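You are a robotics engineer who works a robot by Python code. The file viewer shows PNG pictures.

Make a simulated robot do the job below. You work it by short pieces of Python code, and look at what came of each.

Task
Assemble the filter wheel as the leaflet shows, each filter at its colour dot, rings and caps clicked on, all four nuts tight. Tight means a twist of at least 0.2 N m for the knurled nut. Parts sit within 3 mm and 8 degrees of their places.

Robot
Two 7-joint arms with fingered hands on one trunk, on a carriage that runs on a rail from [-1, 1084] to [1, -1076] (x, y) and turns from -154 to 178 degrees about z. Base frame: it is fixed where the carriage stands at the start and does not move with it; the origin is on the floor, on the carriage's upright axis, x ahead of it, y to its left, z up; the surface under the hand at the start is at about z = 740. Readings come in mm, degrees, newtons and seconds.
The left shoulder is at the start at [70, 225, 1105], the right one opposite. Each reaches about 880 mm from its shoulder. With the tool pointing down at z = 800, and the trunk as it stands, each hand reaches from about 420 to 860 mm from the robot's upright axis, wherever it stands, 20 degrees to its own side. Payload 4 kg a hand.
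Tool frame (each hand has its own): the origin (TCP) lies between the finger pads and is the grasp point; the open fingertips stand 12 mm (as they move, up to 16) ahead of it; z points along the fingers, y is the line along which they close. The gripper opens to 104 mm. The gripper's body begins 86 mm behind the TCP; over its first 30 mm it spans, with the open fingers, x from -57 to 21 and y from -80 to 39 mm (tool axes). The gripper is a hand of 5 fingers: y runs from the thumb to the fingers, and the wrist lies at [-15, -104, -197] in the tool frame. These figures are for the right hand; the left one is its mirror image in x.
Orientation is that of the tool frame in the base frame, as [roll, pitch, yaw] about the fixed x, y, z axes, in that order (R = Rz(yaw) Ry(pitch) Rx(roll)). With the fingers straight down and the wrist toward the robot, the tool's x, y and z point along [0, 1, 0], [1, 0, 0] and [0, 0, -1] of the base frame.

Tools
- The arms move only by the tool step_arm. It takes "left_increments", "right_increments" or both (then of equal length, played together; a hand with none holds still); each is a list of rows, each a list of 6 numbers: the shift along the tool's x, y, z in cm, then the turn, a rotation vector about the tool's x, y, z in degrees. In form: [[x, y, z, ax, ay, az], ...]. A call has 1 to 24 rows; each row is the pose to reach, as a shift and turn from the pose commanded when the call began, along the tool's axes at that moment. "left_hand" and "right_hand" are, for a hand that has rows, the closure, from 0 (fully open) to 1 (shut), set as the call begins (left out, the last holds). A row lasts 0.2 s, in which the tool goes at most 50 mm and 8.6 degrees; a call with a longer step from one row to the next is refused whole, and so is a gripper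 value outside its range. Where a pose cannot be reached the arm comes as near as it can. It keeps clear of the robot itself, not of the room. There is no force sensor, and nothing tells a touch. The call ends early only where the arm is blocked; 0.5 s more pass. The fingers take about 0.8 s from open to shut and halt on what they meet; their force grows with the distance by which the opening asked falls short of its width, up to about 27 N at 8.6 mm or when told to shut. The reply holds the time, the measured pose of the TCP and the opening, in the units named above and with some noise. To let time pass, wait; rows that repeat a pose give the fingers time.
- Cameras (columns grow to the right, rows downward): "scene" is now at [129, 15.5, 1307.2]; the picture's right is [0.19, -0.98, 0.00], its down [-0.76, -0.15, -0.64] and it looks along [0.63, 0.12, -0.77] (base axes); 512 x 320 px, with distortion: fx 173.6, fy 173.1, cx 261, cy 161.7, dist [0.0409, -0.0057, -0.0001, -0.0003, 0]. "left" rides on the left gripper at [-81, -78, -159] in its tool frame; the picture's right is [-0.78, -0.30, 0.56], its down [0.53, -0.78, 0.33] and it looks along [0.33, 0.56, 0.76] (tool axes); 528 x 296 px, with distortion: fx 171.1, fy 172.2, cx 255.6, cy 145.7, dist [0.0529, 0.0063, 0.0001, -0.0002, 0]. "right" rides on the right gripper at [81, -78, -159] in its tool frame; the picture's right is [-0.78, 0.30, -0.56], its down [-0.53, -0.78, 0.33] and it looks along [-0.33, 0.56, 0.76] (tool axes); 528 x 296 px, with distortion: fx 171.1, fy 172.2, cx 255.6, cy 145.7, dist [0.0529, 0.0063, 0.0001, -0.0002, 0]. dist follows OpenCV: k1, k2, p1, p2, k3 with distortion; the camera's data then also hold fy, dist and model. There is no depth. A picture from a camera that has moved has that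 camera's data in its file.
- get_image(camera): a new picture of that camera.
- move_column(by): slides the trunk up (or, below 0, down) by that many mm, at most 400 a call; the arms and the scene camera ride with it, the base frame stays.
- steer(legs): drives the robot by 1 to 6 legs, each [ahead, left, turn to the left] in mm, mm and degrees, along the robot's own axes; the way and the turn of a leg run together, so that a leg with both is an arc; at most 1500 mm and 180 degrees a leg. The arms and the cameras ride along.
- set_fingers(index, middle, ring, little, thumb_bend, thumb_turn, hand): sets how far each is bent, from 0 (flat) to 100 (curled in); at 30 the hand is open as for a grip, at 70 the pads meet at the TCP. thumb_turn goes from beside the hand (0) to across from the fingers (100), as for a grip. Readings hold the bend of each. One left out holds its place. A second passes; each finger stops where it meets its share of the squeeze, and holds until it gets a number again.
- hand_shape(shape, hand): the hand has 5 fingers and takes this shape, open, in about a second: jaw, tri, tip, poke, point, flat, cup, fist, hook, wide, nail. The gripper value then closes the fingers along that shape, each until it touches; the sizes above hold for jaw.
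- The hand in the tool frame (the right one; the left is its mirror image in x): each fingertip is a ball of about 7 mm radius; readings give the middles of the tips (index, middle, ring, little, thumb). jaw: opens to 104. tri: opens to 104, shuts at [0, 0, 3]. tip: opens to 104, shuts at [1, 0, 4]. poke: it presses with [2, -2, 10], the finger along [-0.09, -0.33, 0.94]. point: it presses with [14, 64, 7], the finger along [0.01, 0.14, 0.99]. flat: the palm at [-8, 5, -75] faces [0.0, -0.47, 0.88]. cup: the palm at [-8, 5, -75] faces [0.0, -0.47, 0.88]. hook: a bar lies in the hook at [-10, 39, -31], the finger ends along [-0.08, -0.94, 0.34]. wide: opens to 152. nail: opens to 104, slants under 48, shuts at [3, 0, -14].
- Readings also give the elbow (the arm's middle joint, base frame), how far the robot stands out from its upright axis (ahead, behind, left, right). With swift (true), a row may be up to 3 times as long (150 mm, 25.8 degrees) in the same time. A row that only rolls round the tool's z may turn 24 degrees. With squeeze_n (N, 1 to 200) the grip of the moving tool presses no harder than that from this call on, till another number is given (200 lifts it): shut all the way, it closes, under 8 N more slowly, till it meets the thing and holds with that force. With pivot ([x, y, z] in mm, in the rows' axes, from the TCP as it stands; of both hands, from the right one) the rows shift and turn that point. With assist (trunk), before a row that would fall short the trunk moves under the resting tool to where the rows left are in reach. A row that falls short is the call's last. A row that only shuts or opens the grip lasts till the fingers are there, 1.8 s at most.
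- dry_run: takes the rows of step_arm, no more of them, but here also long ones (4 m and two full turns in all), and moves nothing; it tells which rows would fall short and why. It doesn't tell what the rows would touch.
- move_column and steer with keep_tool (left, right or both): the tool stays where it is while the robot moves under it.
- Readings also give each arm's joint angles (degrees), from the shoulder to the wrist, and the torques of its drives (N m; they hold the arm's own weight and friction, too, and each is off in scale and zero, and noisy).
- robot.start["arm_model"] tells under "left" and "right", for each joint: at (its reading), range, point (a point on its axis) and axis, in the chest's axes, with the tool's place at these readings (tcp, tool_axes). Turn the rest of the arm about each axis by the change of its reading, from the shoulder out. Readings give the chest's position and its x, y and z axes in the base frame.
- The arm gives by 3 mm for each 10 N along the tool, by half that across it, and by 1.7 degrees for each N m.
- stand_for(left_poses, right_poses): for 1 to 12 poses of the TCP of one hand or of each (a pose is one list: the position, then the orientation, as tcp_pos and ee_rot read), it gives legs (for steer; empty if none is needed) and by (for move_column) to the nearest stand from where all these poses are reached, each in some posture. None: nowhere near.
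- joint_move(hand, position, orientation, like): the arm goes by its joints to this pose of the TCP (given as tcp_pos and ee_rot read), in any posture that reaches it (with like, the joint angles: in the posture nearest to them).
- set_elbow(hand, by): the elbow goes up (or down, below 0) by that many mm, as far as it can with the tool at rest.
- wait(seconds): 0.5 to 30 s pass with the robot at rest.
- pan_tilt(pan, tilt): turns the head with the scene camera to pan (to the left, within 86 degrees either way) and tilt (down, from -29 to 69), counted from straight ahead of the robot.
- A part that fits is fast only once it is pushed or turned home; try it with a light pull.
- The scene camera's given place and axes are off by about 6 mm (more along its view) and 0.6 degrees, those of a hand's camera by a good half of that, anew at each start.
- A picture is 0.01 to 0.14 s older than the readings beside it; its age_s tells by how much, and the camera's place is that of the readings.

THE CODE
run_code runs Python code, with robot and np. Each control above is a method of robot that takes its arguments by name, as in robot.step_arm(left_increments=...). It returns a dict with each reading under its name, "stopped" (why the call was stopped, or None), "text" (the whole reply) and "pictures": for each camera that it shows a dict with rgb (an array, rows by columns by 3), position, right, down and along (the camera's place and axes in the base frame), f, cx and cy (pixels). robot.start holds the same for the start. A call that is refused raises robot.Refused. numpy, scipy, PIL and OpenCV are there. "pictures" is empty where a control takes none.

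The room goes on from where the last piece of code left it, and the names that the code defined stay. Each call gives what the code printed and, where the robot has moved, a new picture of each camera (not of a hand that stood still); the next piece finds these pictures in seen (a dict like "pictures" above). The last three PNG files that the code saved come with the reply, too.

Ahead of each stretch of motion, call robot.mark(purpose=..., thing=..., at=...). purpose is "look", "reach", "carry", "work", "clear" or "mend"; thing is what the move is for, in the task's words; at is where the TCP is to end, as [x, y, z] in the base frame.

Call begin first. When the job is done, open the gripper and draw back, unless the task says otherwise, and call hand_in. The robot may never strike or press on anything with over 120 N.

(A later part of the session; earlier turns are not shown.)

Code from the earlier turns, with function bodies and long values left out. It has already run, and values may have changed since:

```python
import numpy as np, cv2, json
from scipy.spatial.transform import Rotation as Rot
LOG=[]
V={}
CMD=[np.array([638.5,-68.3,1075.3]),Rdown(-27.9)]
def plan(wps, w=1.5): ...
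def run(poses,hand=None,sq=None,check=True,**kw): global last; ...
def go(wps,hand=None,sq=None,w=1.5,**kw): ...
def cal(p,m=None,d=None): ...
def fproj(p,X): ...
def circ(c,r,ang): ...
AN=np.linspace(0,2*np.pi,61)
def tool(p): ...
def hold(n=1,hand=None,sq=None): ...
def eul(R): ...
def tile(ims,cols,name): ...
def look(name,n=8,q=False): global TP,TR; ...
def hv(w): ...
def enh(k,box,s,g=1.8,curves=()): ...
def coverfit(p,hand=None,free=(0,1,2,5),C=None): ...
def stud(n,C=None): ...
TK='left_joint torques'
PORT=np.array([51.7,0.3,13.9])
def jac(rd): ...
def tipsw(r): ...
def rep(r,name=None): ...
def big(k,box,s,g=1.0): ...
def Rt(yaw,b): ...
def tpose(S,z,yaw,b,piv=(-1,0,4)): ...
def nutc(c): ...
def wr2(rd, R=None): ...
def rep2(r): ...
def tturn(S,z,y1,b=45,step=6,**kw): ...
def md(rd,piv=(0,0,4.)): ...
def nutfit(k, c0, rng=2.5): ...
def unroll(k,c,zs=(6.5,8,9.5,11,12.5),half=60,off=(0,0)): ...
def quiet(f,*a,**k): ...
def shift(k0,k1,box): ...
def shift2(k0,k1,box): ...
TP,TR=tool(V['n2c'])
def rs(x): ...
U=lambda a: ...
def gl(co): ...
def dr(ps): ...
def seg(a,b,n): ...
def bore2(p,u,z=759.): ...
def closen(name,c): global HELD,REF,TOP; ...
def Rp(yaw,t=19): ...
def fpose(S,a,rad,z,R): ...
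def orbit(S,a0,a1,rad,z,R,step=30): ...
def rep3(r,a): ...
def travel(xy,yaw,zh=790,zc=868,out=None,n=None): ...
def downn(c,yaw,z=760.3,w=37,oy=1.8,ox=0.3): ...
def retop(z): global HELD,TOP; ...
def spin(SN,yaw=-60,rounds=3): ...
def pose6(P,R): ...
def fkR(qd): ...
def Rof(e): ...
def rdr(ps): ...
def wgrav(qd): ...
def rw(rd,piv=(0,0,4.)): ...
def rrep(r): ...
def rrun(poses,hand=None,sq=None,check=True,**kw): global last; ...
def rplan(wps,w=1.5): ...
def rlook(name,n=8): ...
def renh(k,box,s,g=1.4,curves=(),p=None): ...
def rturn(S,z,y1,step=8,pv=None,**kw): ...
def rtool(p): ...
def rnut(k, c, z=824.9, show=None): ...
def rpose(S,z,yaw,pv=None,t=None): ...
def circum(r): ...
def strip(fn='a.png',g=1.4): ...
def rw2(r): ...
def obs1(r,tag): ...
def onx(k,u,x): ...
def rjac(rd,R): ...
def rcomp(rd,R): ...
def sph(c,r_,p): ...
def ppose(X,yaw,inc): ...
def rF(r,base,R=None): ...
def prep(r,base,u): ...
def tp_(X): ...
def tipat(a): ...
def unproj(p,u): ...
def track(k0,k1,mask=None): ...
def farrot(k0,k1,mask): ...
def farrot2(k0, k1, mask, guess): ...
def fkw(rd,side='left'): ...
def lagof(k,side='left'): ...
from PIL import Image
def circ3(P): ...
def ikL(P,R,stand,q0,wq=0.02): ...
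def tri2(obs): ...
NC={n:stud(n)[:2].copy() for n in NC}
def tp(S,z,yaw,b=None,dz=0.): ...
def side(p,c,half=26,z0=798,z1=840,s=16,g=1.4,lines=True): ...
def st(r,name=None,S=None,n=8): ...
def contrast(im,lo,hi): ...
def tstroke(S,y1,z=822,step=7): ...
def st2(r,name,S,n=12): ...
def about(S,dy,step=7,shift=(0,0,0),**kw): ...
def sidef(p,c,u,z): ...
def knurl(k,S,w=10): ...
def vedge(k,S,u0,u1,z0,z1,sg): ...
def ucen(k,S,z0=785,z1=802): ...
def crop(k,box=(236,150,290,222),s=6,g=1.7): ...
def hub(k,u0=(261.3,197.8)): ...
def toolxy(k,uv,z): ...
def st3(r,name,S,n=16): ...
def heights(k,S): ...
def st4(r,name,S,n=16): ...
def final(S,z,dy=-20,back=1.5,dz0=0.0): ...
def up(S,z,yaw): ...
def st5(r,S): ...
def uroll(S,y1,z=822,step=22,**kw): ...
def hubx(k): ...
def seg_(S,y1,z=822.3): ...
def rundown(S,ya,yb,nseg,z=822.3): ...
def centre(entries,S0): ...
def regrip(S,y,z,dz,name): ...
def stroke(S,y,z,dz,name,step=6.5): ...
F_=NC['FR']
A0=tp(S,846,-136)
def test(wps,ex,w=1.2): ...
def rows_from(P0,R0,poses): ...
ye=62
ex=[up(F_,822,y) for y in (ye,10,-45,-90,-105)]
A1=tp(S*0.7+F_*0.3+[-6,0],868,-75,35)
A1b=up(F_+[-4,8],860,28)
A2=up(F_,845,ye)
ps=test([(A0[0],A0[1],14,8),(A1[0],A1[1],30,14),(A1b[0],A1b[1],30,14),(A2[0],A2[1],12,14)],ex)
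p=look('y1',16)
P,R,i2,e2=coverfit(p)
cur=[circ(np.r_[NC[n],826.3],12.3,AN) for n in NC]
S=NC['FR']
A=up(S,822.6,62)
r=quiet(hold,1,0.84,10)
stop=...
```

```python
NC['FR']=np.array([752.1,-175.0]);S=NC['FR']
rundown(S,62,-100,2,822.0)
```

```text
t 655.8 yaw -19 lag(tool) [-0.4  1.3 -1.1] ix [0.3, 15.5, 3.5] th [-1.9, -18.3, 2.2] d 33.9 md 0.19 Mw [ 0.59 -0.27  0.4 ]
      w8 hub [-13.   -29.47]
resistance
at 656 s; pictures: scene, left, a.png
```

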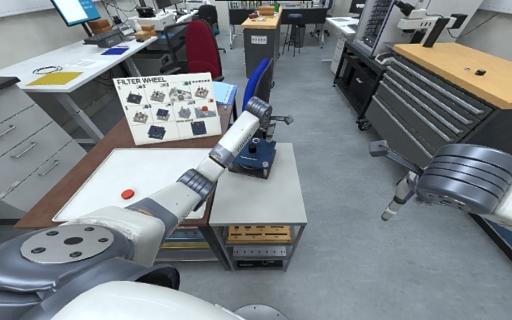

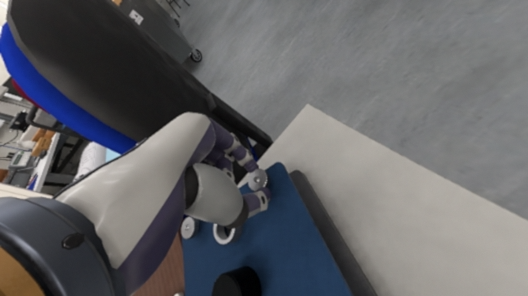

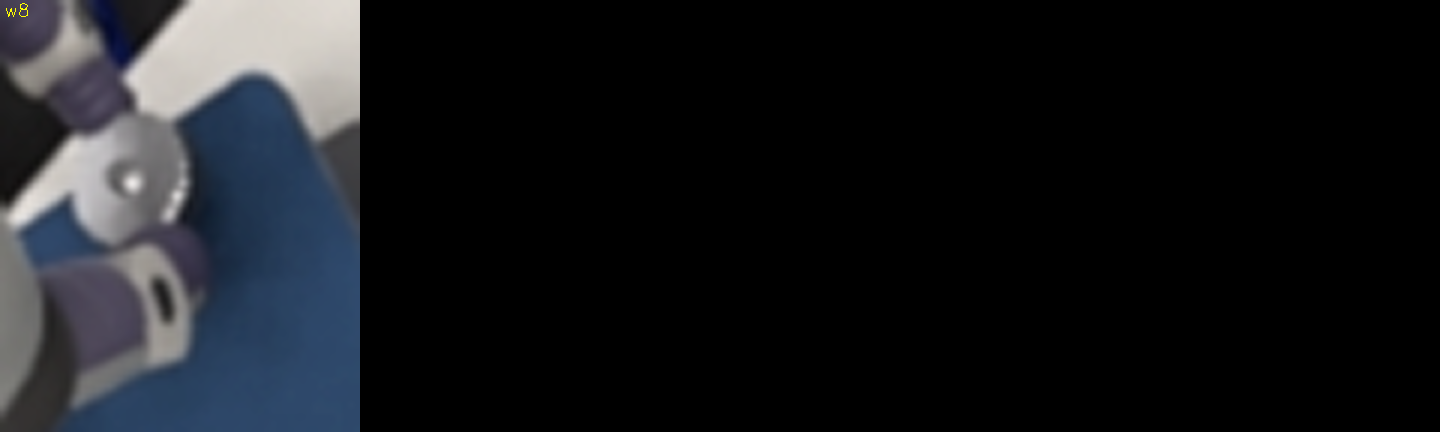

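```python
stop,k=seg_(S,-50,822.0)
quiet(hold,1,0.74);r=quiet(run,[up(S,823.2,y) for y in (-36,-22)],check=False);st5(r,S)
r0=quiet(hold,1,1.0,200);st5(r0,S);look('z0',16,q=True);z0=TP[2];P_=CMD[0].copy()
print('z',r0['left_tcp_pos'][2],TP[2])
tile([crop(k_,(236,150,296,222),8,1.3) for k_ in (k,'z0')],2,'a.png')
```

```text
t 656.7 yaw -50 lag(tool) [1.7 1.  0.2] ix [0.3, 15.5, 3.5] th [-1.9, -18.3, 2.2] d 33.9 md 0.09 Mw [0.41 0.01 0.13]
      w9 hub [-12.42 -29.72]
t 658.4 yaw -22 lag(tool) [ 1.3  0.8 -0.3] ix [-0.4, 19.0, 4.3] th [-2.3, -19.6, 1.7] d 38.7 md -0.02 Mw [ 0.02  0.1  -0.08]
t 659.2 yaw -22 lag(tool) [3.1 0.4 1.9] ix [-2.9, 15.7, 3.5] th [-0.1, -17.9, 1.6] d 33.8 md 0.10 Mw [ 0.14 -1.    0.63]
z 824.7 824.9600485983099
at 659 s; pictures: scene, a.png
```

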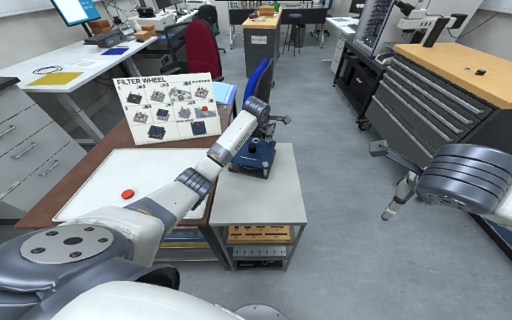

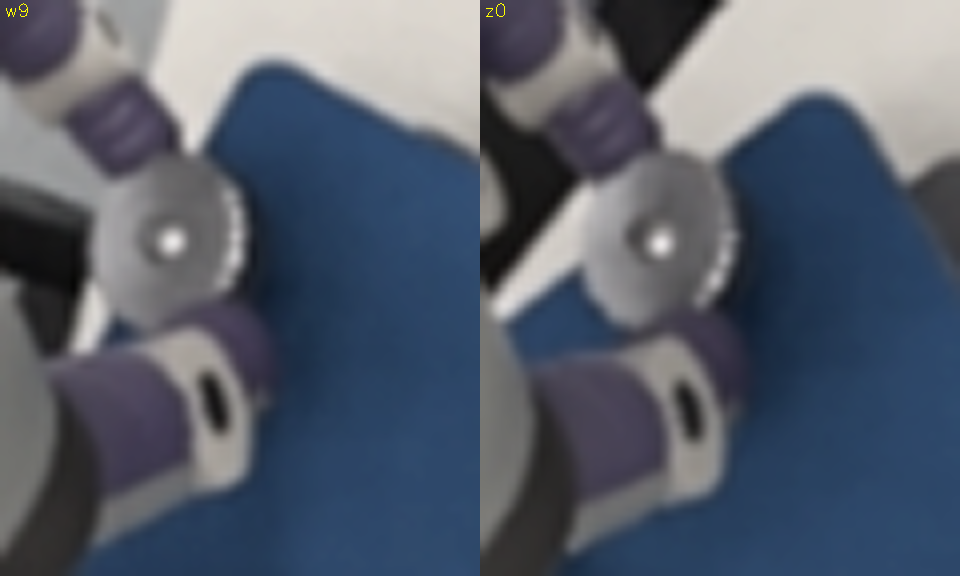

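```python
r=quiet(hold,1,0.68)
ps=plan([(*tp(S,824,-16,30),10,12),(*tp(S,824,-11,66),10,9)],1.0)
ex=[tp(S,821.3,y,66) for y in (-11,-25,-40,-52)]
d=robot.dry_run(left_increments=rows_from(CMD[0],CMD[1],ps+ex))['text'].split('\n')[0];print(len(ps),d)
if d.startswith('every'):
    r=quiet(run,ps,swift=True);st4(r,'z1',S,24);heights('z1',S);print(r['left_joint angles'],r['left_elbow'])
    tile([side(cal(V[k]),S,half=40,z0=792,z1=850,s=12) for k in ('z1',)],1,'a.png')
```

```text
8 every row is in reach
t 662.7 yaw -11 lagfwd read 0.5 cam 1.3  lag y -0.1 | tips mid fwd 0.7 y -0.1 z 824.9 ix [0.2, 24.9, 4.1] th [0.2, -24.9, 3.2] hub [-17.16 -33.  ] tq [18.52, -1.49, 5.43, 3.2, -1.22, 0.11, 0.22]
z1 camz 813.5 c 2.5 w 12.9 top 824.82 hb 816.38 hbR 816.25 ctL 811.15 ctR 810.88 cb 805.38 cbR 805.46 | top-ctR 13.94 hbR-ctR 5.38 hb-ctR 5.50 top-cbR 19.36
[58.9, 6.6, -57.1, 46.0, -21.8, -97.1, 20.7] [440.5, -63.7, 949.6]
at 663 s; pictures: scene, left, a.png
```

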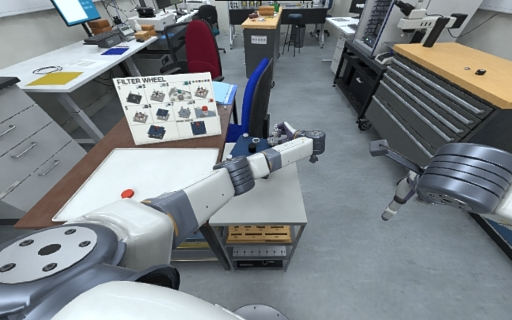

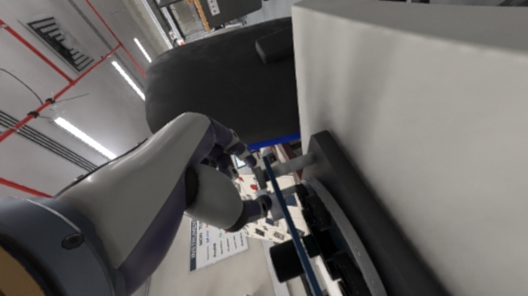

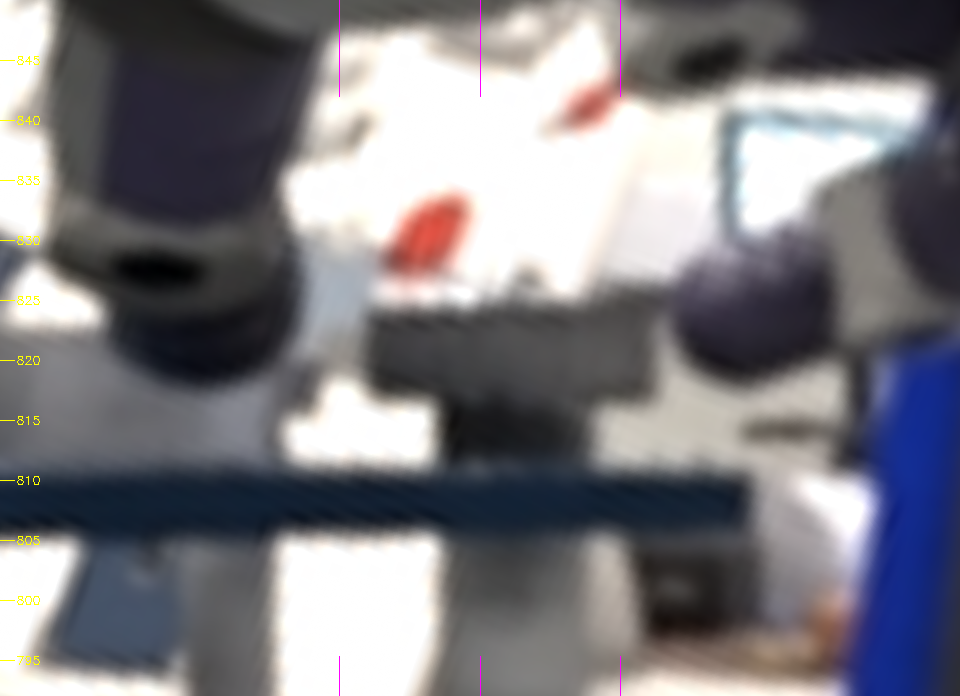

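```python
p=cal(V['z1'])
COV=(np.array([694.9,-98.4,811.0]),Rot.from_euler('z',-15.96,degrees=True).as_matrix())
KN=(COV[0]+COV[1]@[-4.1,0.3,0])[:2];PT=(COV[0]+COV[1]@PORT)[:2];print(KN,PT,{n:stud(n)[:2].round(1) for n in NC})
tile([side(p,c,half=24,z0=775,z1=845,s=7,g=1.3) for c in (NC['FR'],NC['FL'],PT,KN,NC['NL'])],5,'a.png')
for c in (NC['FR'],NC['FL'],PT,KN,NC['NL']):d=c-p['position'][:2];print(np.degrees(np.arctan2(d[1],d[0])).round(1),np.linalg.norm(d).round(0))
```

```text
[691.04 -96.98] [ 744.69 -112.33] {'NL': array([642.9,  -5.2]), 'FL': array([783.3, -64.5]), 'FR': array([ 751.6, -175. ]), 'NR': array([ 601.3, -150.6])}
56.2 189.0
62.9 301.0
66.0 240.0
79.4 239.0
90.8 327.0
at 663 s; pictures: a.png
```

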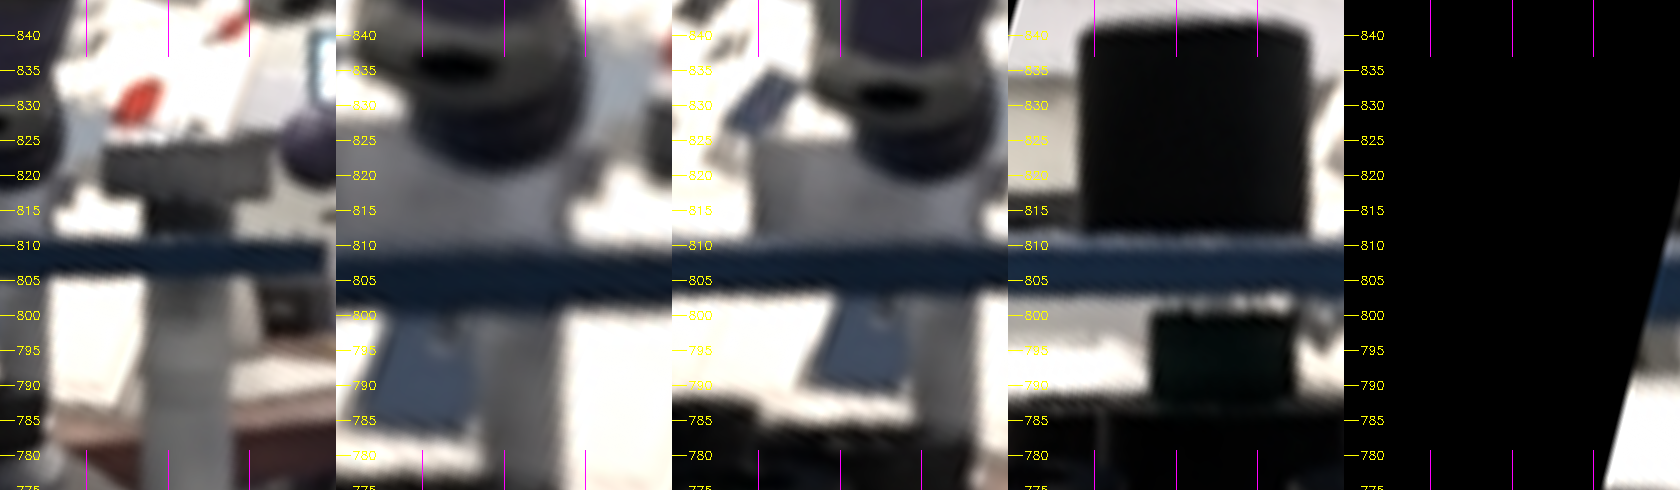

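```python
NC['FR']=NC['FR']+[2.4,-1.0];S=NC['FR']
ra=quiet(run,[tp(S,822.6,-11)],check=False);st4(ra,'z2',S,8)
rb=quiet(hold,1,0.86,8);st4(rb,'z3',S,16)
P_=CMD[0].copy()
rc=quiet(run,[(P_+[0,0,-4.5],CMD[1]),(P_+[0,0,-9],CMD[1])],check=False);st4(rc,'z4',S,16)
def fv(r,base):
    J=jac(r);R=CMD[1];Jw=J[:,:3]@R.T;dt=np.array(r[TK])-np.array(base);sg=np.array([0.6,0.35,0.35,0.25,0.06,0.06,0.06]);return np.linalg.lstsq(Jw/sg[:,None],dt/sg,rcond=None)[0].round(1)
base=np.mean([np.array(x[TK]) for x in (ra,rb,V['z1']['read'])],0)
print('F',fv(ra,base),fv(rb,base),fv(rc,base),'z',ra['left_tcp_pos'][2],rb['left_tcp_pos'][2],rc['left_tcp_pos'][2],'cmd',P_[2],CMD[0][2])
tile([side(cal(V[k]),S,half=32,z0=802,z1=842,s=12) for k in ('z3','z4')],2,'a.png')
```

```text
t 663.4 yaw -11 lagfwd read 1.5 cam 0.2  lag y 0.2 | tips mid fwd 1.7 y 0.2 z 822.2 ix [0.2, 24.9, 4.1] th [0.2, -24.9, 3.2] hub [-17.41 -33.03] tq [18.6, -1.36, 5.15, 3.86, -1.23, 0.06, 0.17]
t 664.7 yaw -11 lagfwd read 0.7 cam 1.8  lag y -0.2 | tips mid fwd 0.6 y -2.0 z 823.7 ix [0.5, 15.0, 4.0] th [-0.4, -18.6, 2.7] hub [-11.4  -30.81] tq [18.54, -1.16, 4.76, 3.69, -1.27, 0.23, 0.15]
t 665.5 yaw -11 lagfwd read -0.4 cam 0.9  lag y 0.1 | tips mid fwd -0.3 y -1.9 z 818.1 ix [0.6, 15.3, 3.5] th [2.3, -19.3, 2.5] hub [-15.47 -27.52] tq [15.47, -1.39, 4.72, 2.72, -0.24, 0.63, 0.34]
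F [-0.5 -0.1  0.3] [ 0.5 -0.1 -0. ] [ 1.5 -0.5 -5.7] z 823.5 825.0 818.0 cmd 824.2469610066014 815.2469610066014
at 666 s; pictures: scene, left, a.png
```

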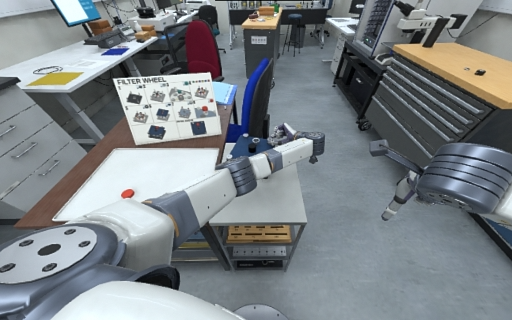

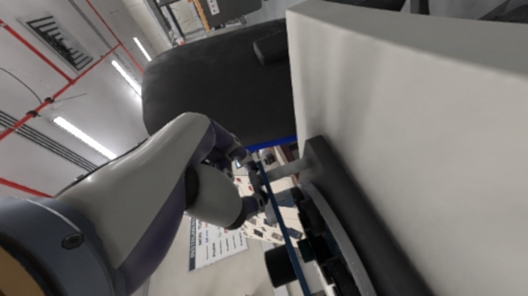

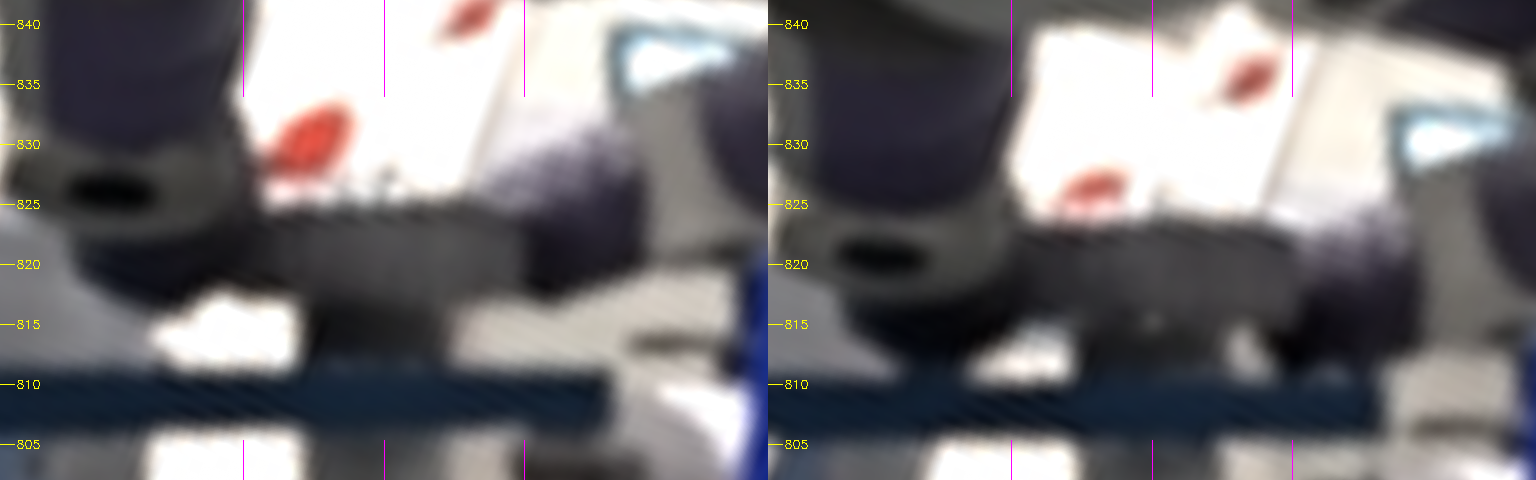

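```python
P1=CMD[0].copy()
rd_=quiet(run,[(P1+[0,0,6],CMD[1]),(P1+[0,0,12],CMD[1])],check=False);st4(rd_,'z5',S,16)
re_=robot.wait(seconds=0.8);last=re_;st4(re_,'z6',S,16)
print('F',fv(rd_,base),fv(re_,base),'z',rd_['left_tcp_pos'][2],re_['left_tcp_pos'][2],'cmd',CMD[0][2],'cam z',[tool(V[k])[0][2].round(1) for k in ('z2','z3','z4','z5','z6')],rd_['left_gripper_width'])
tile([side(cal(V[k]),S,half=32,z0=802,z1=842,s=12) for k in ('z5','z6')],2,'a.png')
```

```text
t 666.4 yaw -11 lagfwd read 1.8 cam 0.8  lag y 0.6 | tips mid fwd 0.4 y -2.2 z 823.7 ix [-0.8, 15.0, 3.0] th [-2.9, -20.5, 2.7] hub [-13.12 -30.54] tq [22.25, -1.65, 4.86, 4.73, -2.55, 0.19, 0.05]
t 667.2 yaw -11 lagfwd read 0.6 cam 0.6  lag y 0.5 | tips mid fwd -0.8 y -2.2 z 822.9 ix [-0.8, 15.0, 3.0] th [-2.9, -20.5, 2.7] hub [-13.25 -30.77] tq [21.84, -1.34, 4.86, 4.26, -2.42, 0.26, 0.06]
F [ 0.7 -0.9  6.4] [ 1.4 -0.4  5.3] z 826.5 825.7 cmd 827.2469610066014 cam z [np.float64(823.7), np.float64(824.8), np.float64(818.0), np.float64(826.0), np.float64(825.7)] 22.2
at 667 s; pictures: scene, left, a.png
```

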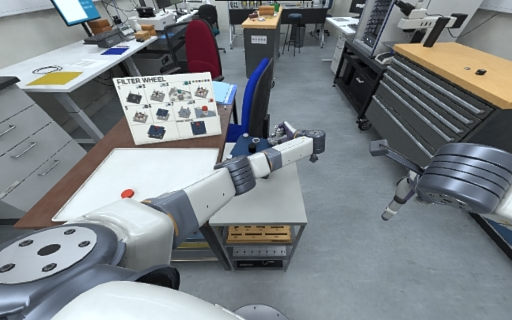

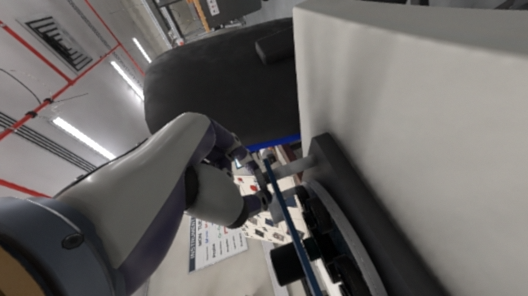

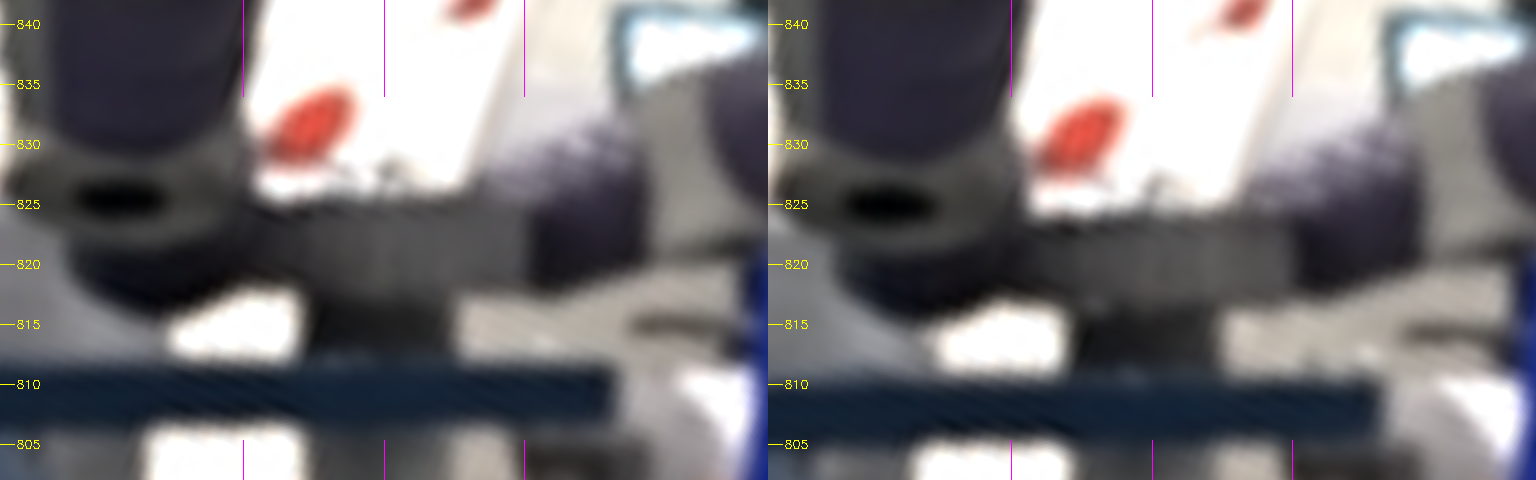

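```python
def nutL(k,S):
    p=cal(V[k]);c,w=ucen(k,S);d=S-p['position'][:2];d/=np.linalg.norm(d);X=np.r_[S+c*np.array([d[1],-d[0]]),821.5]
    return toolxy(k,fproj(p,X[None])[0],3.5),w
for n,ks in dict(NR=['t7','t8','t11','t13','t14','t15','t17','t18'],NL=['u2','u3','u5','u6'],FL=['x2','x3','x4','x5','x6','x7'],FR=['z1','z2','z3','z5','z6']).items():
    for k in ks:
        L,w=nutL(k,NC[n]);ft=np.array(V[k]['read']['left_fingertips']);h=hubx(k)
        print(n,k,'L',L[:2].round(2),'w %.1f'%w,'hub',h,'mid y %.1f'%((ft[0,1]+ft[4,1])/2),'d %.1f'%(ft[0,1]-ft[4,1]),'L-(hub+27.5) %.2f'%(L[1]-h[1]-27.5),'ixshift',shift2('x2',k,(243,152,252,166)))
```

```text
NR t7 L [-1.53 -0.48] w 13.2 hub [-11.95 -27.67] mid y -0.9 d 32.4 L-(hub+27.5) -0.31 ixshift [-0.15  0.49]
NR t8 L [-1.79 -0.56] w 13.2 hub [-12.03 -27.73] mid y -0.9 d 32.4 L-(hub+27.5) -0.33 ixshift [0.15 0.24]
NR t11 L [-0.97  1.1 ] w 12.9 hub [-11.57 -27.51] mid y 0.1 d 32.9 L-(hub+27.5) 1.11 ixshift [ 0.23 -0.59]
NR t13 L [-0.89  1.  ] w 13.2 hub [-11.75 -27.34] mid y -1.3 d 32.2 L-(hub+27.5) 0.84 ixshift [0.02 0.13]
NR t14 L [-1.54  0.91] w 13.3 hub [-11.73 -27.36] mid y -0.8 d 31.2 L-(hub+27.5) 0.77 ixshift [ 0.19 -0.04]
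NR t15 L [-0.22  1.16] w 12.9 hub [-11.72 -27.6 ] mid y -1.2 d 31.6 L-(hub+27.5) 1.26 ixshift [ 0.37 -0.16]
NR t17 L [-0.08  1.08] w 13.2 hub [-12.19 -27.34] mid y -1.2 d 31.6 L-(hub+27.5) 0.92 ixshift [0.09 0.69]
NR t18 L [-1.48  0.93] w 13.4 hub [-12.22 -27.42] mid y -1.2 d 31.6 L-(hub+27.5) 0.85 ixshift [-1.09  1.39]
NL u2 L [1.17 0.21] w 12.6 hub [-11.56 -30.05] mid y -2.1 d 32.5 L-(hub+27.5) 2.76 ixshift [0.89 0.35]
NL u3 L [1.46 3.74] w 12.5 hub [-11.87 -27.18] mid y -1.2 d 30.6 L-(hub+27.5) 3.42 ixshift [0.61 1.16]
NL u5 L [0.42 0.85] w 12.9 hub [-11.7  -27.64] mid y -1.2 d 32.5 L-(hub+27.5) 0.99 ixshift [-1.37  1.22]
NL u6 L [0.03 2.28] w 12.3 hub [-12.51 -26.38] mid y 0.7 d 31.4 L-(hub+27.5) 1.16 ixshift [ 0.37 -0.3 ]
FL x2 L [0.23 0.8 ] w 12.9 hub [-11.7  -27.55] mid y -0.8 d 32.1 L-(hub+27.5) 0.85 ixshift [-0. -0.]
FL x3 L [0.33 1.35] w 13.3 hub [-12.13 -26.3 ] mid y 0.4 d 31.9 L-(hub+27.5) 0.15 ixshift [ 0.25 -0.58]
FL x4 L [0.82 1.72] w 13.2 hub [-11.92 -27.37] mid y -0.4 d 33.2 L-(hub+27.5) 1.59 ixshift [ 0.57 -0.24]
FL x5 L [0.21 2.22] w 13.3 hub [-11.96 -26.38] mid y 0.4 d 31.1 L-(hub+27.5) 1.10 ixshift [ 0.13 -0.24]
FL x6 L [1.2  2.46] w 13.3 hub [-11.29 -27.16] mid y -0.8 d 30.7 L-(hub+27.5) 2.12 ixshift [0.69 0.06]
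FL x7 L [0.59 4.2 ] w 12.4 hub [-12.   -25.77] mid y 0.9 d 31.6 L-(hub+27.5) 2.47 ixshift [0.06 0.14]
FR z1 L [-3.65  2.13] w 13.5 hub [-17.16 -33.  ] mid y 0.0 d 49.8 L-(hub+27.5) 7.63 ixshift [-4.18  0.26]
FR z2 L [-0.84 -0.35] w 13.4 hub [-17.41 -33.03] mid y 0.0 d 49.8 L-(hub+27.5) 5.18 ixshift [-4.31  0.67]
FR z3 L [-2.03 -0.23] w 13.3 hub [-11.4  -30.81] mid y -1.8 d 33.6 L-(hub+27.5) 3.08 ixshift [-0.04 -0.19]
FR z5 L [-3.44 -0.45] w 13.4 hub [-13.12 -30.54] mid y -2.8 d 35.5 L-(hub+27.5) 2.59 ixshift [ 0.5  -0.59]
FR z6 L [-3.08 -0.84] w 13.5 hub [-13.25 -30.77] mid y -2.8 d 35.5 L-(hub+27.5) 2.43 ixshift [ 0.19 -0.81]
at 667 s; pictures: none, as the robot has not moved
```

```python
NC['FR']=np.array([752.3,-177.8]);S=NC['FR']
ra=quiet(run,[tp(S,822.8,-11,dz=-0.5)]*2,0.72,check=False);st4(ra,'z7',S,8)
rb=quiet(hold,1,1.0,200);st4(rb,'z8',S,16)
def gauge(k,S):
    L,w=nutL(k,S);h=hubx(k);print('    ',k,'L',L[:2].round(2),'hub',h,'depth sign %.2f'%(L[1]-h[1]-27.5))
gauge('z8',S);print(fv(ra,base),fv(rb,base))
tile([side(cal(V[k]),S,half=32,z0=802,z1=842,s=12) for k in ('z7','z8')],2,'a.png')
```

```text
t 668.1 yaw -11 lagfwd read 0.7 cam 0.9  lag y 0.3 | tips mid fwd 0.8 y -1.8 z 821.4 ix [-0.7, 17.6, 3.9] th [-2.0, -21.9, 3.6] hub [-13.14 -32.76] tq [17.72, -1.0, 5.28, 3.47, -1.11, -0.13, 0.17]
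t 669.2 yaw -11 lagfwd read 1.2 cam 1.9  lag y 0.4 | tips mid fwd 1.4 y 0.6 z 821.7 ix [0.6, 16.6, 3.7] th [-1.0, -16.2, 2.9] hub [-11.94 -27.54] tq [18.73, -1.41, 5.0, 3.27, -1.42, 0.24, 0.18]
     z8 L [-0.66  1.27] hub [-11.94 -27.54] depth sign 1.31
[-1.   0.8 -0.4] [0.8 0.1 0.4]
at 669 s; pictures: scene, left, a.png
```

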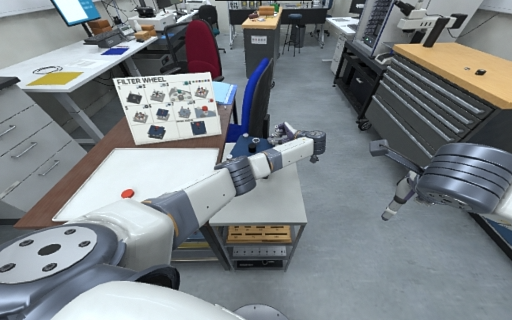

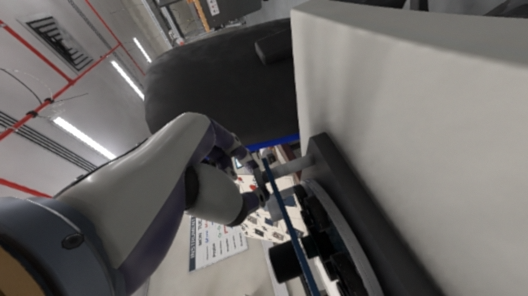

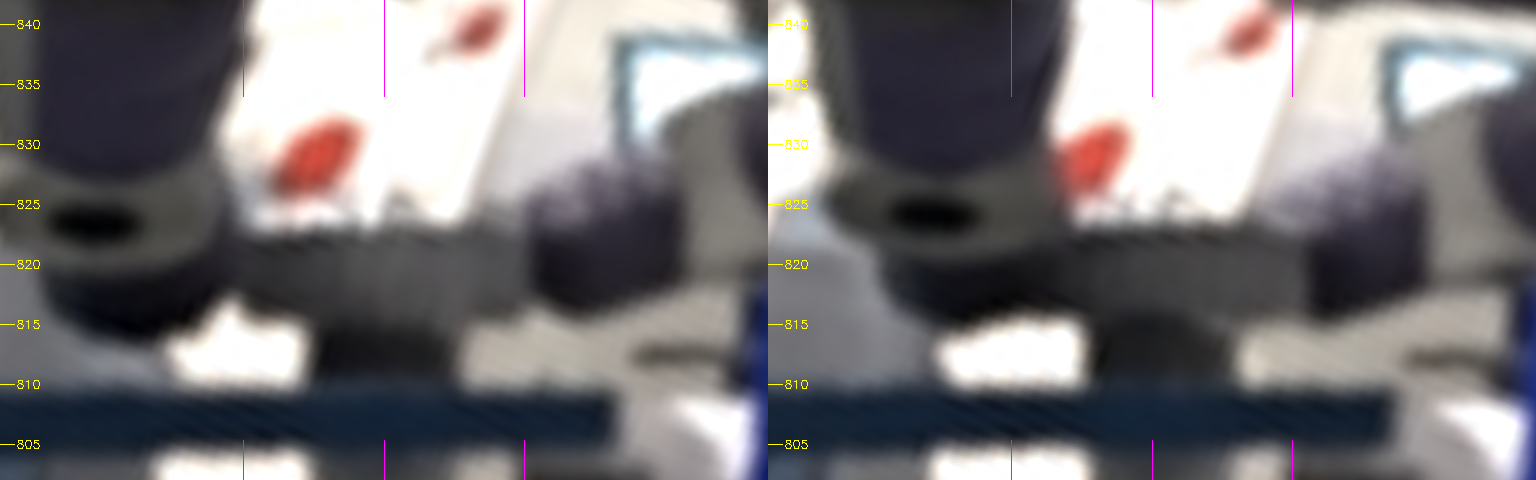

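```python
base=np.mean([np.array(V[k]['read'][TK]) for k in ('z1','z2','z3','z7','z8')],0);P_=CMD[0].copy()
rc=quiet(run,[(P_+[0,0,-5.7],CMD[1]),(P_+[0,0,-11.5],CMD[1])],check=False);st4(rc,'z9',S,16)
print('F',fv(rc,base),(np.array(rc[TK])-base).round(2),'z',rb['left_tcp_pos'][2],rc['left_tcp_pos'][2],[tool(V[k])[0][2].round(1) for k in ('z8','z9')],'cmd',P_[2],CMD[0][2])
tile([side(cal(V[k]),S,half=32,z0=802,z1=842,s=12,g=2.0) for k in ('z8','z9')],2,'a.png')
```

```text
t 670.0 yaw -11 lagfwd read 1.3 cam 0.2  lag y 0.3 | tips mid fwd 1.8 y 0.4 z 820.2 ix [0.6, 16.6, 3.7] th [3.3, -16.3, 1.8] hub [-15.39 -25.28] tq [11.56, -2.07, 4.7, 1.95, 1.18, 0.75, 0.55]
F [  0.3  -1.1 -12.3] [-6.86 -0.79 -0.42 -1.55  2.43  0.65  0.37] z 823.2 819.5 [np.float64(823.7), np.float64(819.2)] cmd 824.2435926850635 812.7435926850635
at 670 s; pictures: scene, left, a.png
```

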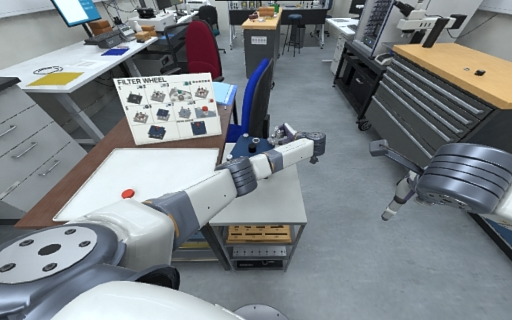

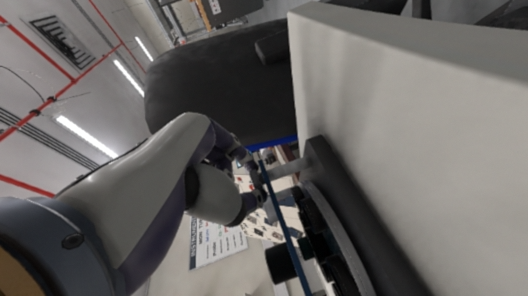

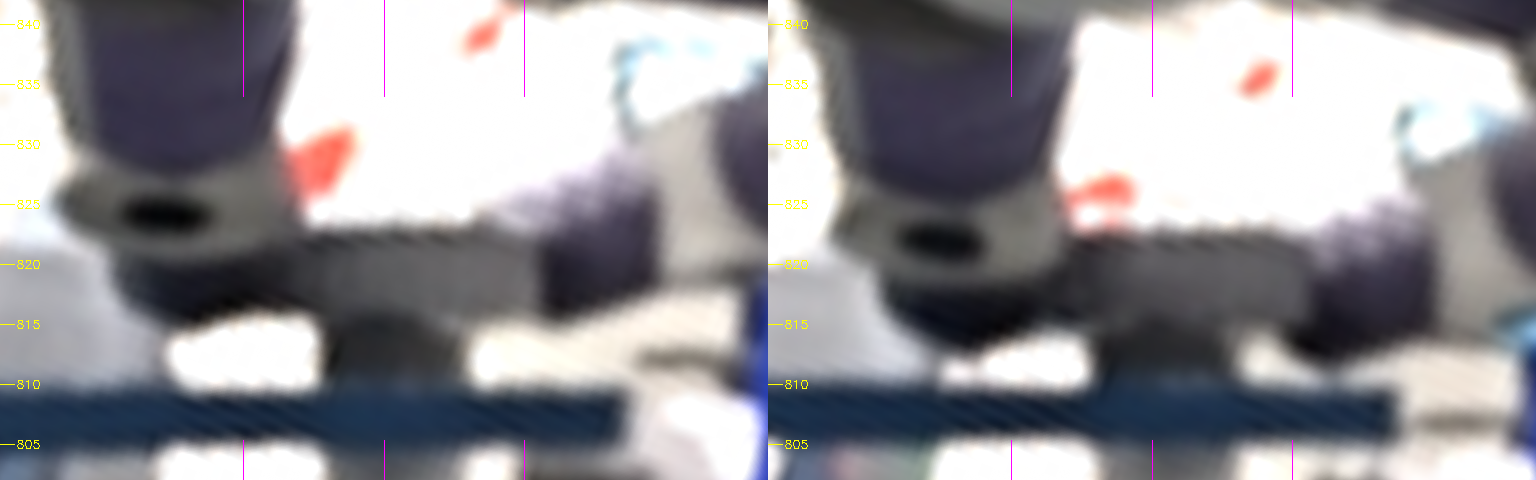

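```python
rs=[rc]
for i in range(2):
    r=robot.wait(seconds=0.5);last=r;rs.append(r);st4(r,'za%d'%i,S,12)
for r in rs:print(r['time_s'],fv(r,base),(np.array(r[TK])-base).round(2),r['left_tcp_pos'][2],r['left_gripper_width'],r['left_bend'])
for k in ('za0','za1'):print(k,'nut shift px',shift2('z9',k,(262,160,290,200)),'thumb',shift2('z9',k,(244,188,262,206)))
print('z8->z9 nut',shift2('z8','z9',(268,165,292,195)),' z5->z6',shift2('z5','z6',(268,165,292,195)))
tile([crop(k,(236,150,296,222),8,2.0) for k in ('z8','z9','za1')],3,'a.png')
```

```text
t 670.5 yaw -11 lagfwd read 1.3 cam 0.2  lag y 0.2 | tips mid fwd 1.8 y 0.3 z 820.2 ix [0.6, 16.6, 3.7] th [3.3, -16.3, 1.8] hub [-14.5  -24.78] tq [11.62, -1.62, 4.92, 2.08, 1.36, 0.7, 0.44]
t 671.0 yaw -11 lagfwd read 1.4 cam 0.2  lag y 0.2 | tips mid fwd 1.8 y 0.3 z 820.0 ix [0.6, 16.6, 3.7] th [2.7, -16.3, 1.9] hub [-14.73 -24.85] tq [11.62, -1.66, 5.05, 1.96, 1.38, 0.7, 0.45]
670.0 [  0.3  -1.1 -12.3] [-6.86 -0.79 -0.42 -1.55  2.43  0.65  0.37] 819.5 17.8 [63.0, 100.0, 100.0, 100.0, 62.0, 100.0]
670.5 [  0.   -0.8 -12.9] [-6.8  -0.34 -0.2  -1.42  2.61  0.6   0.26] 819.5 17.8 [63.0, 100.0, 100.0, 100.0, 63.0, 100.0]
671.0 [  0.1  -0.8 -13. ] [-6.8  -0.38 -0.07 -1.54  2.63  0.6   0.27] 819.6 17.9 [63.0, 100.0, 100.0, 100.0, 62.0, 100.0]
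za0 nut shift px [-0.9   0.32] thumb [-0.5   0.08]
za1 nut shift px [-0.75  0.28] thumb [-0.34  0.06]
z8->z9 nut [-3.92  1.62]  z5->z6 [0.83 0.06]
at 671 s; pictures: scene, a.png
```

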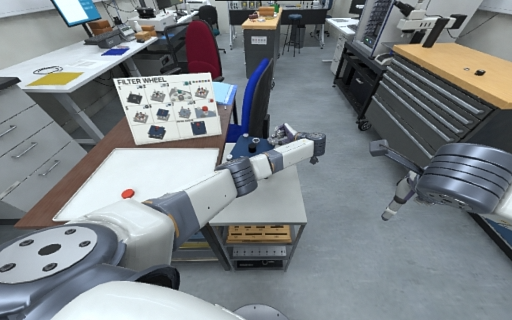

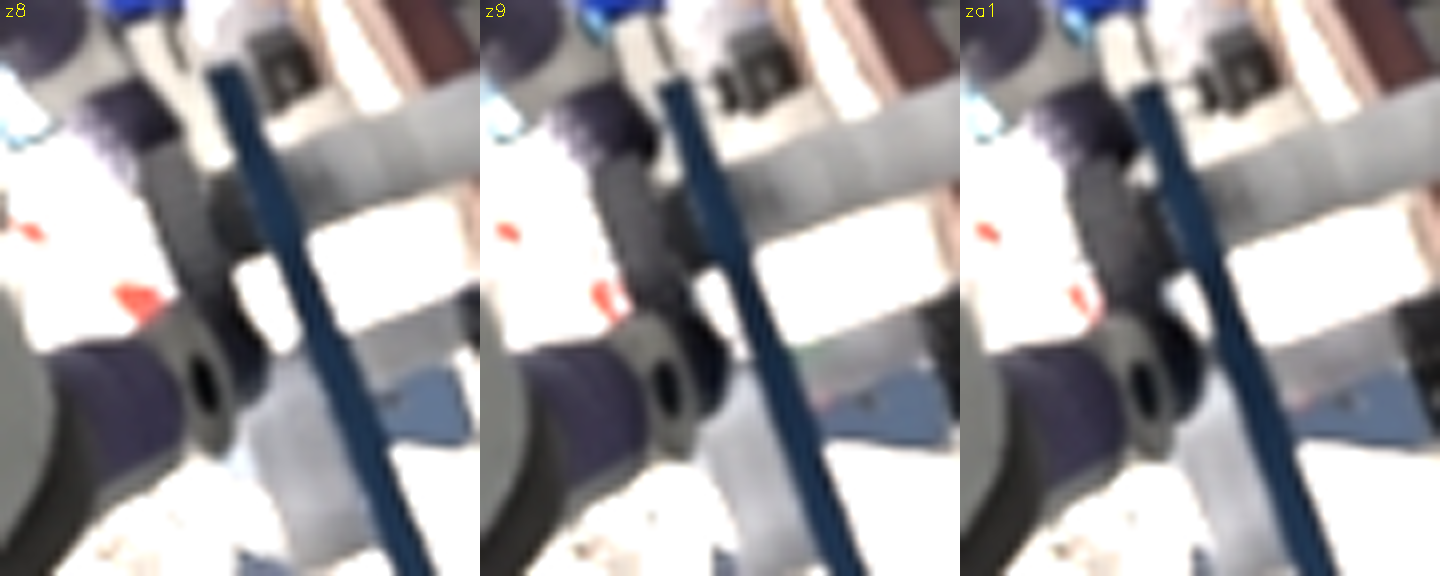

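```python
def rest(n=4,t0=0.5):
    global last
    o=[]
    for i in range(n):
        r=robot.wait(seconds=t0 if i==0 else 0.5);last=r;o.append(r)
    return o
rs+=rest(5)
T_=np.array([r[TK] for r in rs]);print(T_);print('sd',T_[1:].std(0,ddof=1).round(3));print([r['left_joint angles'] for r in rs]);print([r['left_tcp_pos'] for r in rs])
look('za2',12,q=True);print(shift2('za1','za2',(262,160,290,200)))
```

```text
[[11.56 -2.07  4.7   1.95  1.18  0.75  0.55]
 [11.62 -1.62  4.92  2.08  1.36  0.7   0.44]
 [11.62 -1.66  5.05  1.96  1.38  0.7   0.45]
 [11.23 -1.72  4.7   1.88  1.35  0.75  0.5 ]
 [11.67 -1.27  4.66  1.35  0.96 -0.01  0.42]
 [ 7.42  0.45  4.93 -1.24  1.81 -3.11 -0.4 ]
 [10.71  1.44  4.09  0.09  0.39 -0.58 -0.9 ]
 [ 8.95  0.37  4.44 -0.03  1.49  1.26  0.02]]
sd [1.65 1.29 0.33 1.28 0.45 1.48 0.54]
[[58.9, 5.3, -56.9, 43.2, -22.6, -95.7, 22.1], [58.9, 5.3, -56.9, 43.2, -22.7, -95.7, 22.2], [58.9, 5.3, -56.9, 43.2, -22.7, -95.7, 22.1], [58.9, 5.3, -56.9, 43.3, -22.6, -95.7, 22.1], [58.9, 5.4, -56.9, 43.3, -22.6, -95.6, 22.0], [59.2, 5.1, -56.6, 43.3, -22.5, -94.7, 22.6], [59.0, 5.2, -55.9, 43.6, -21.9, -95.1, 23.3], [59.1, 5.1, -56.5, 43.5, -22.4, -95.8, 22.6]]
[[752.3, -179.3, 819.5], [752.2, -179.3, 819.5], [752.2, -179.2, 819.6], [752.3, -179.1, 819.7], [752.5, -179.2, 819.5], [757.7, -187.4, 819.4], [753.8, -185.5, 817.8], [750.6, -184.1, 822.7]]
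[4.01 1.88]
at 674 s; pictures: scene, left
```

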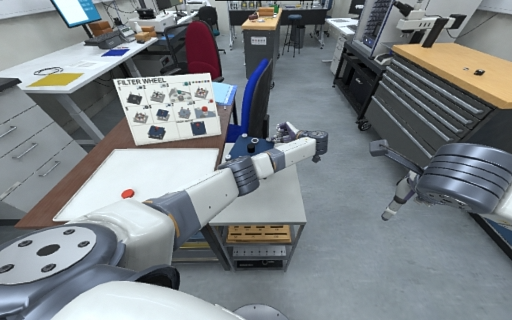

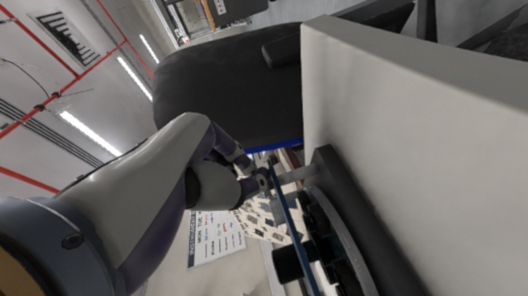

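```python
for r in rs[3:]:print(r['time_s'],r['left_fingertips'][0],r['left_fingertips'][4],r['left_bend'],r['left_gripper_width'],fv(r,base))
p=cal(V['za2'])
tile([crop('za2',(216,130,316,230),7,1.8),side(p,S,half=40,z0=792,z1=850,s=10,g=1.6)],2,'a.png')
tile([side(p,c,half=24,z0=775,z1=845,s=7,g=1.3) for c in (NC['FR'],NC['FL'],PT,KN)],4,'b.png')
```

```text
671.5 [0.6, 16.6, 3.7] [2.7, -16.3, 1.9] [63.0, 100.0, 100.0, 100.0, 62.0, 100.0] 18.1 [  0.4  -0.8 -13.1]
672.0 [-0.6, 13.6, 2.9] [-0.8, -14.3, 1.9] [65.0, 100.0, 100.0, 100.0, 63.0, 100.0] 17.4 [ -1.8   1.3 -10.7]
672.6 [-3.7, -3.7, -3.3] [-12.9, 17.3, -11.9] [75.0, 100.0, 100.0, 100.0, 80.0, 98.0] 10.6 [-14.    9.8 -10.5]
673.1 [-4.0, -5.9, -4.1] [-11.8, 17.8, -12.8] [76.0, 100.0, 100.0, 100.0, 90.0, 100.0] 12.5 [-1.4  6.  -8.4]
673.6 [-4.4, -8.0, -6.0] [-15.7, 19.4, -13.0] [76.0, 100.0, 100.0, 100.0, 90.0, 100.0] 12.2 [  4.9   1.6 -16.5]
at 674 s; pictures: a.png, b.png
```

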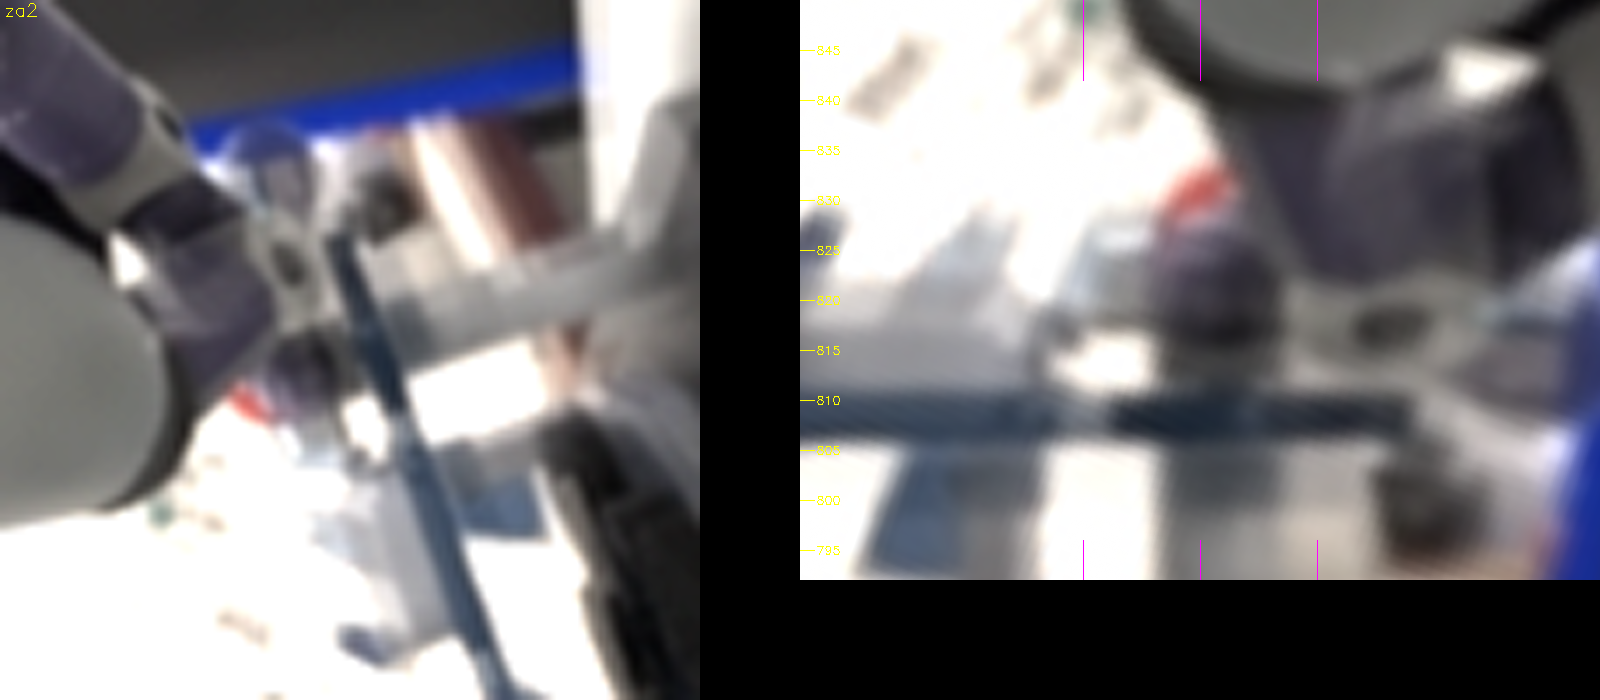

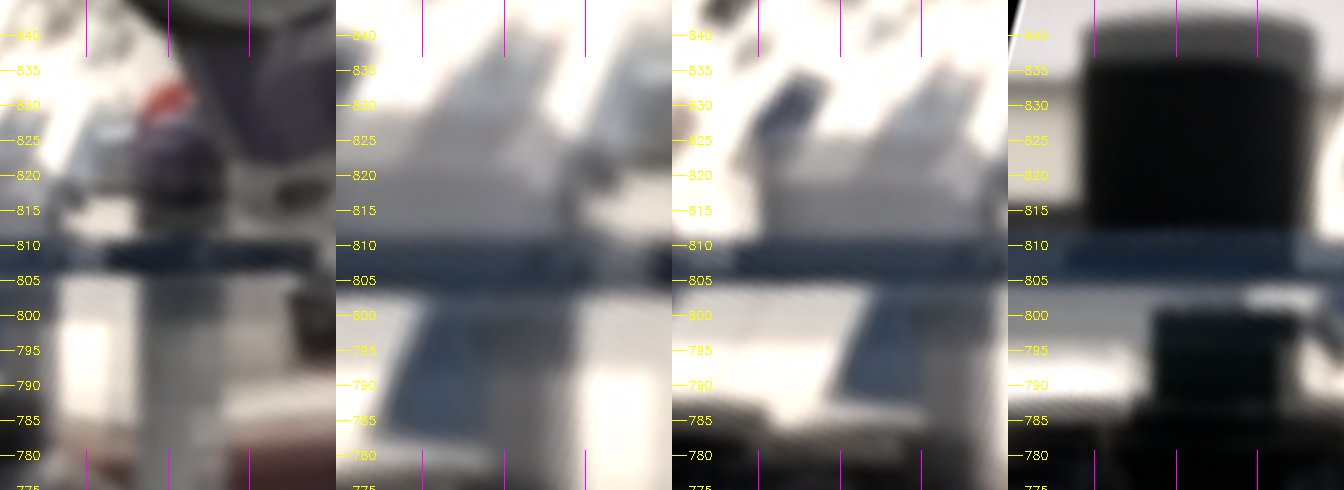

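```python
robot.mark(purpose='mend',thing='far-right knurled nut',at=[752,-180,848])
A=tp(S-3*U(79)[:2],846,-11)
r=quiet(go,[(A[0],A[1],13)],w=1);print(r['left_tcp_pos'],r['left_fingertips'][0],r['left_fingertips'][4],fv(r,base))
r=quiet(hold,1,0.66);print(r['time_s'],r['left_fingertips'][0],r['left_fingertips'][4],r['left_bend'])
p=look('zb',16,q=True)
tile([side(p,c,half=24,z0=775,z1=845,s=7,g=1.3) for c in (NC['FR'],NC['FL'],PT,KN)],4,'b.png')
```

```text
[751.6, -182.0, 847.3] [-2.5, 3.0, 3.5] [-4.0, -4.7, 2.1] [-0.1  0.1  0.2]
676.9 [1.2, 24.4, 3.9] [-0.2, -25.7, 3.4] [56.0, 93.0, 95.0, 96.0, 55.0, 100.0]
at 677 s; pictures: scene, left, b.png
```

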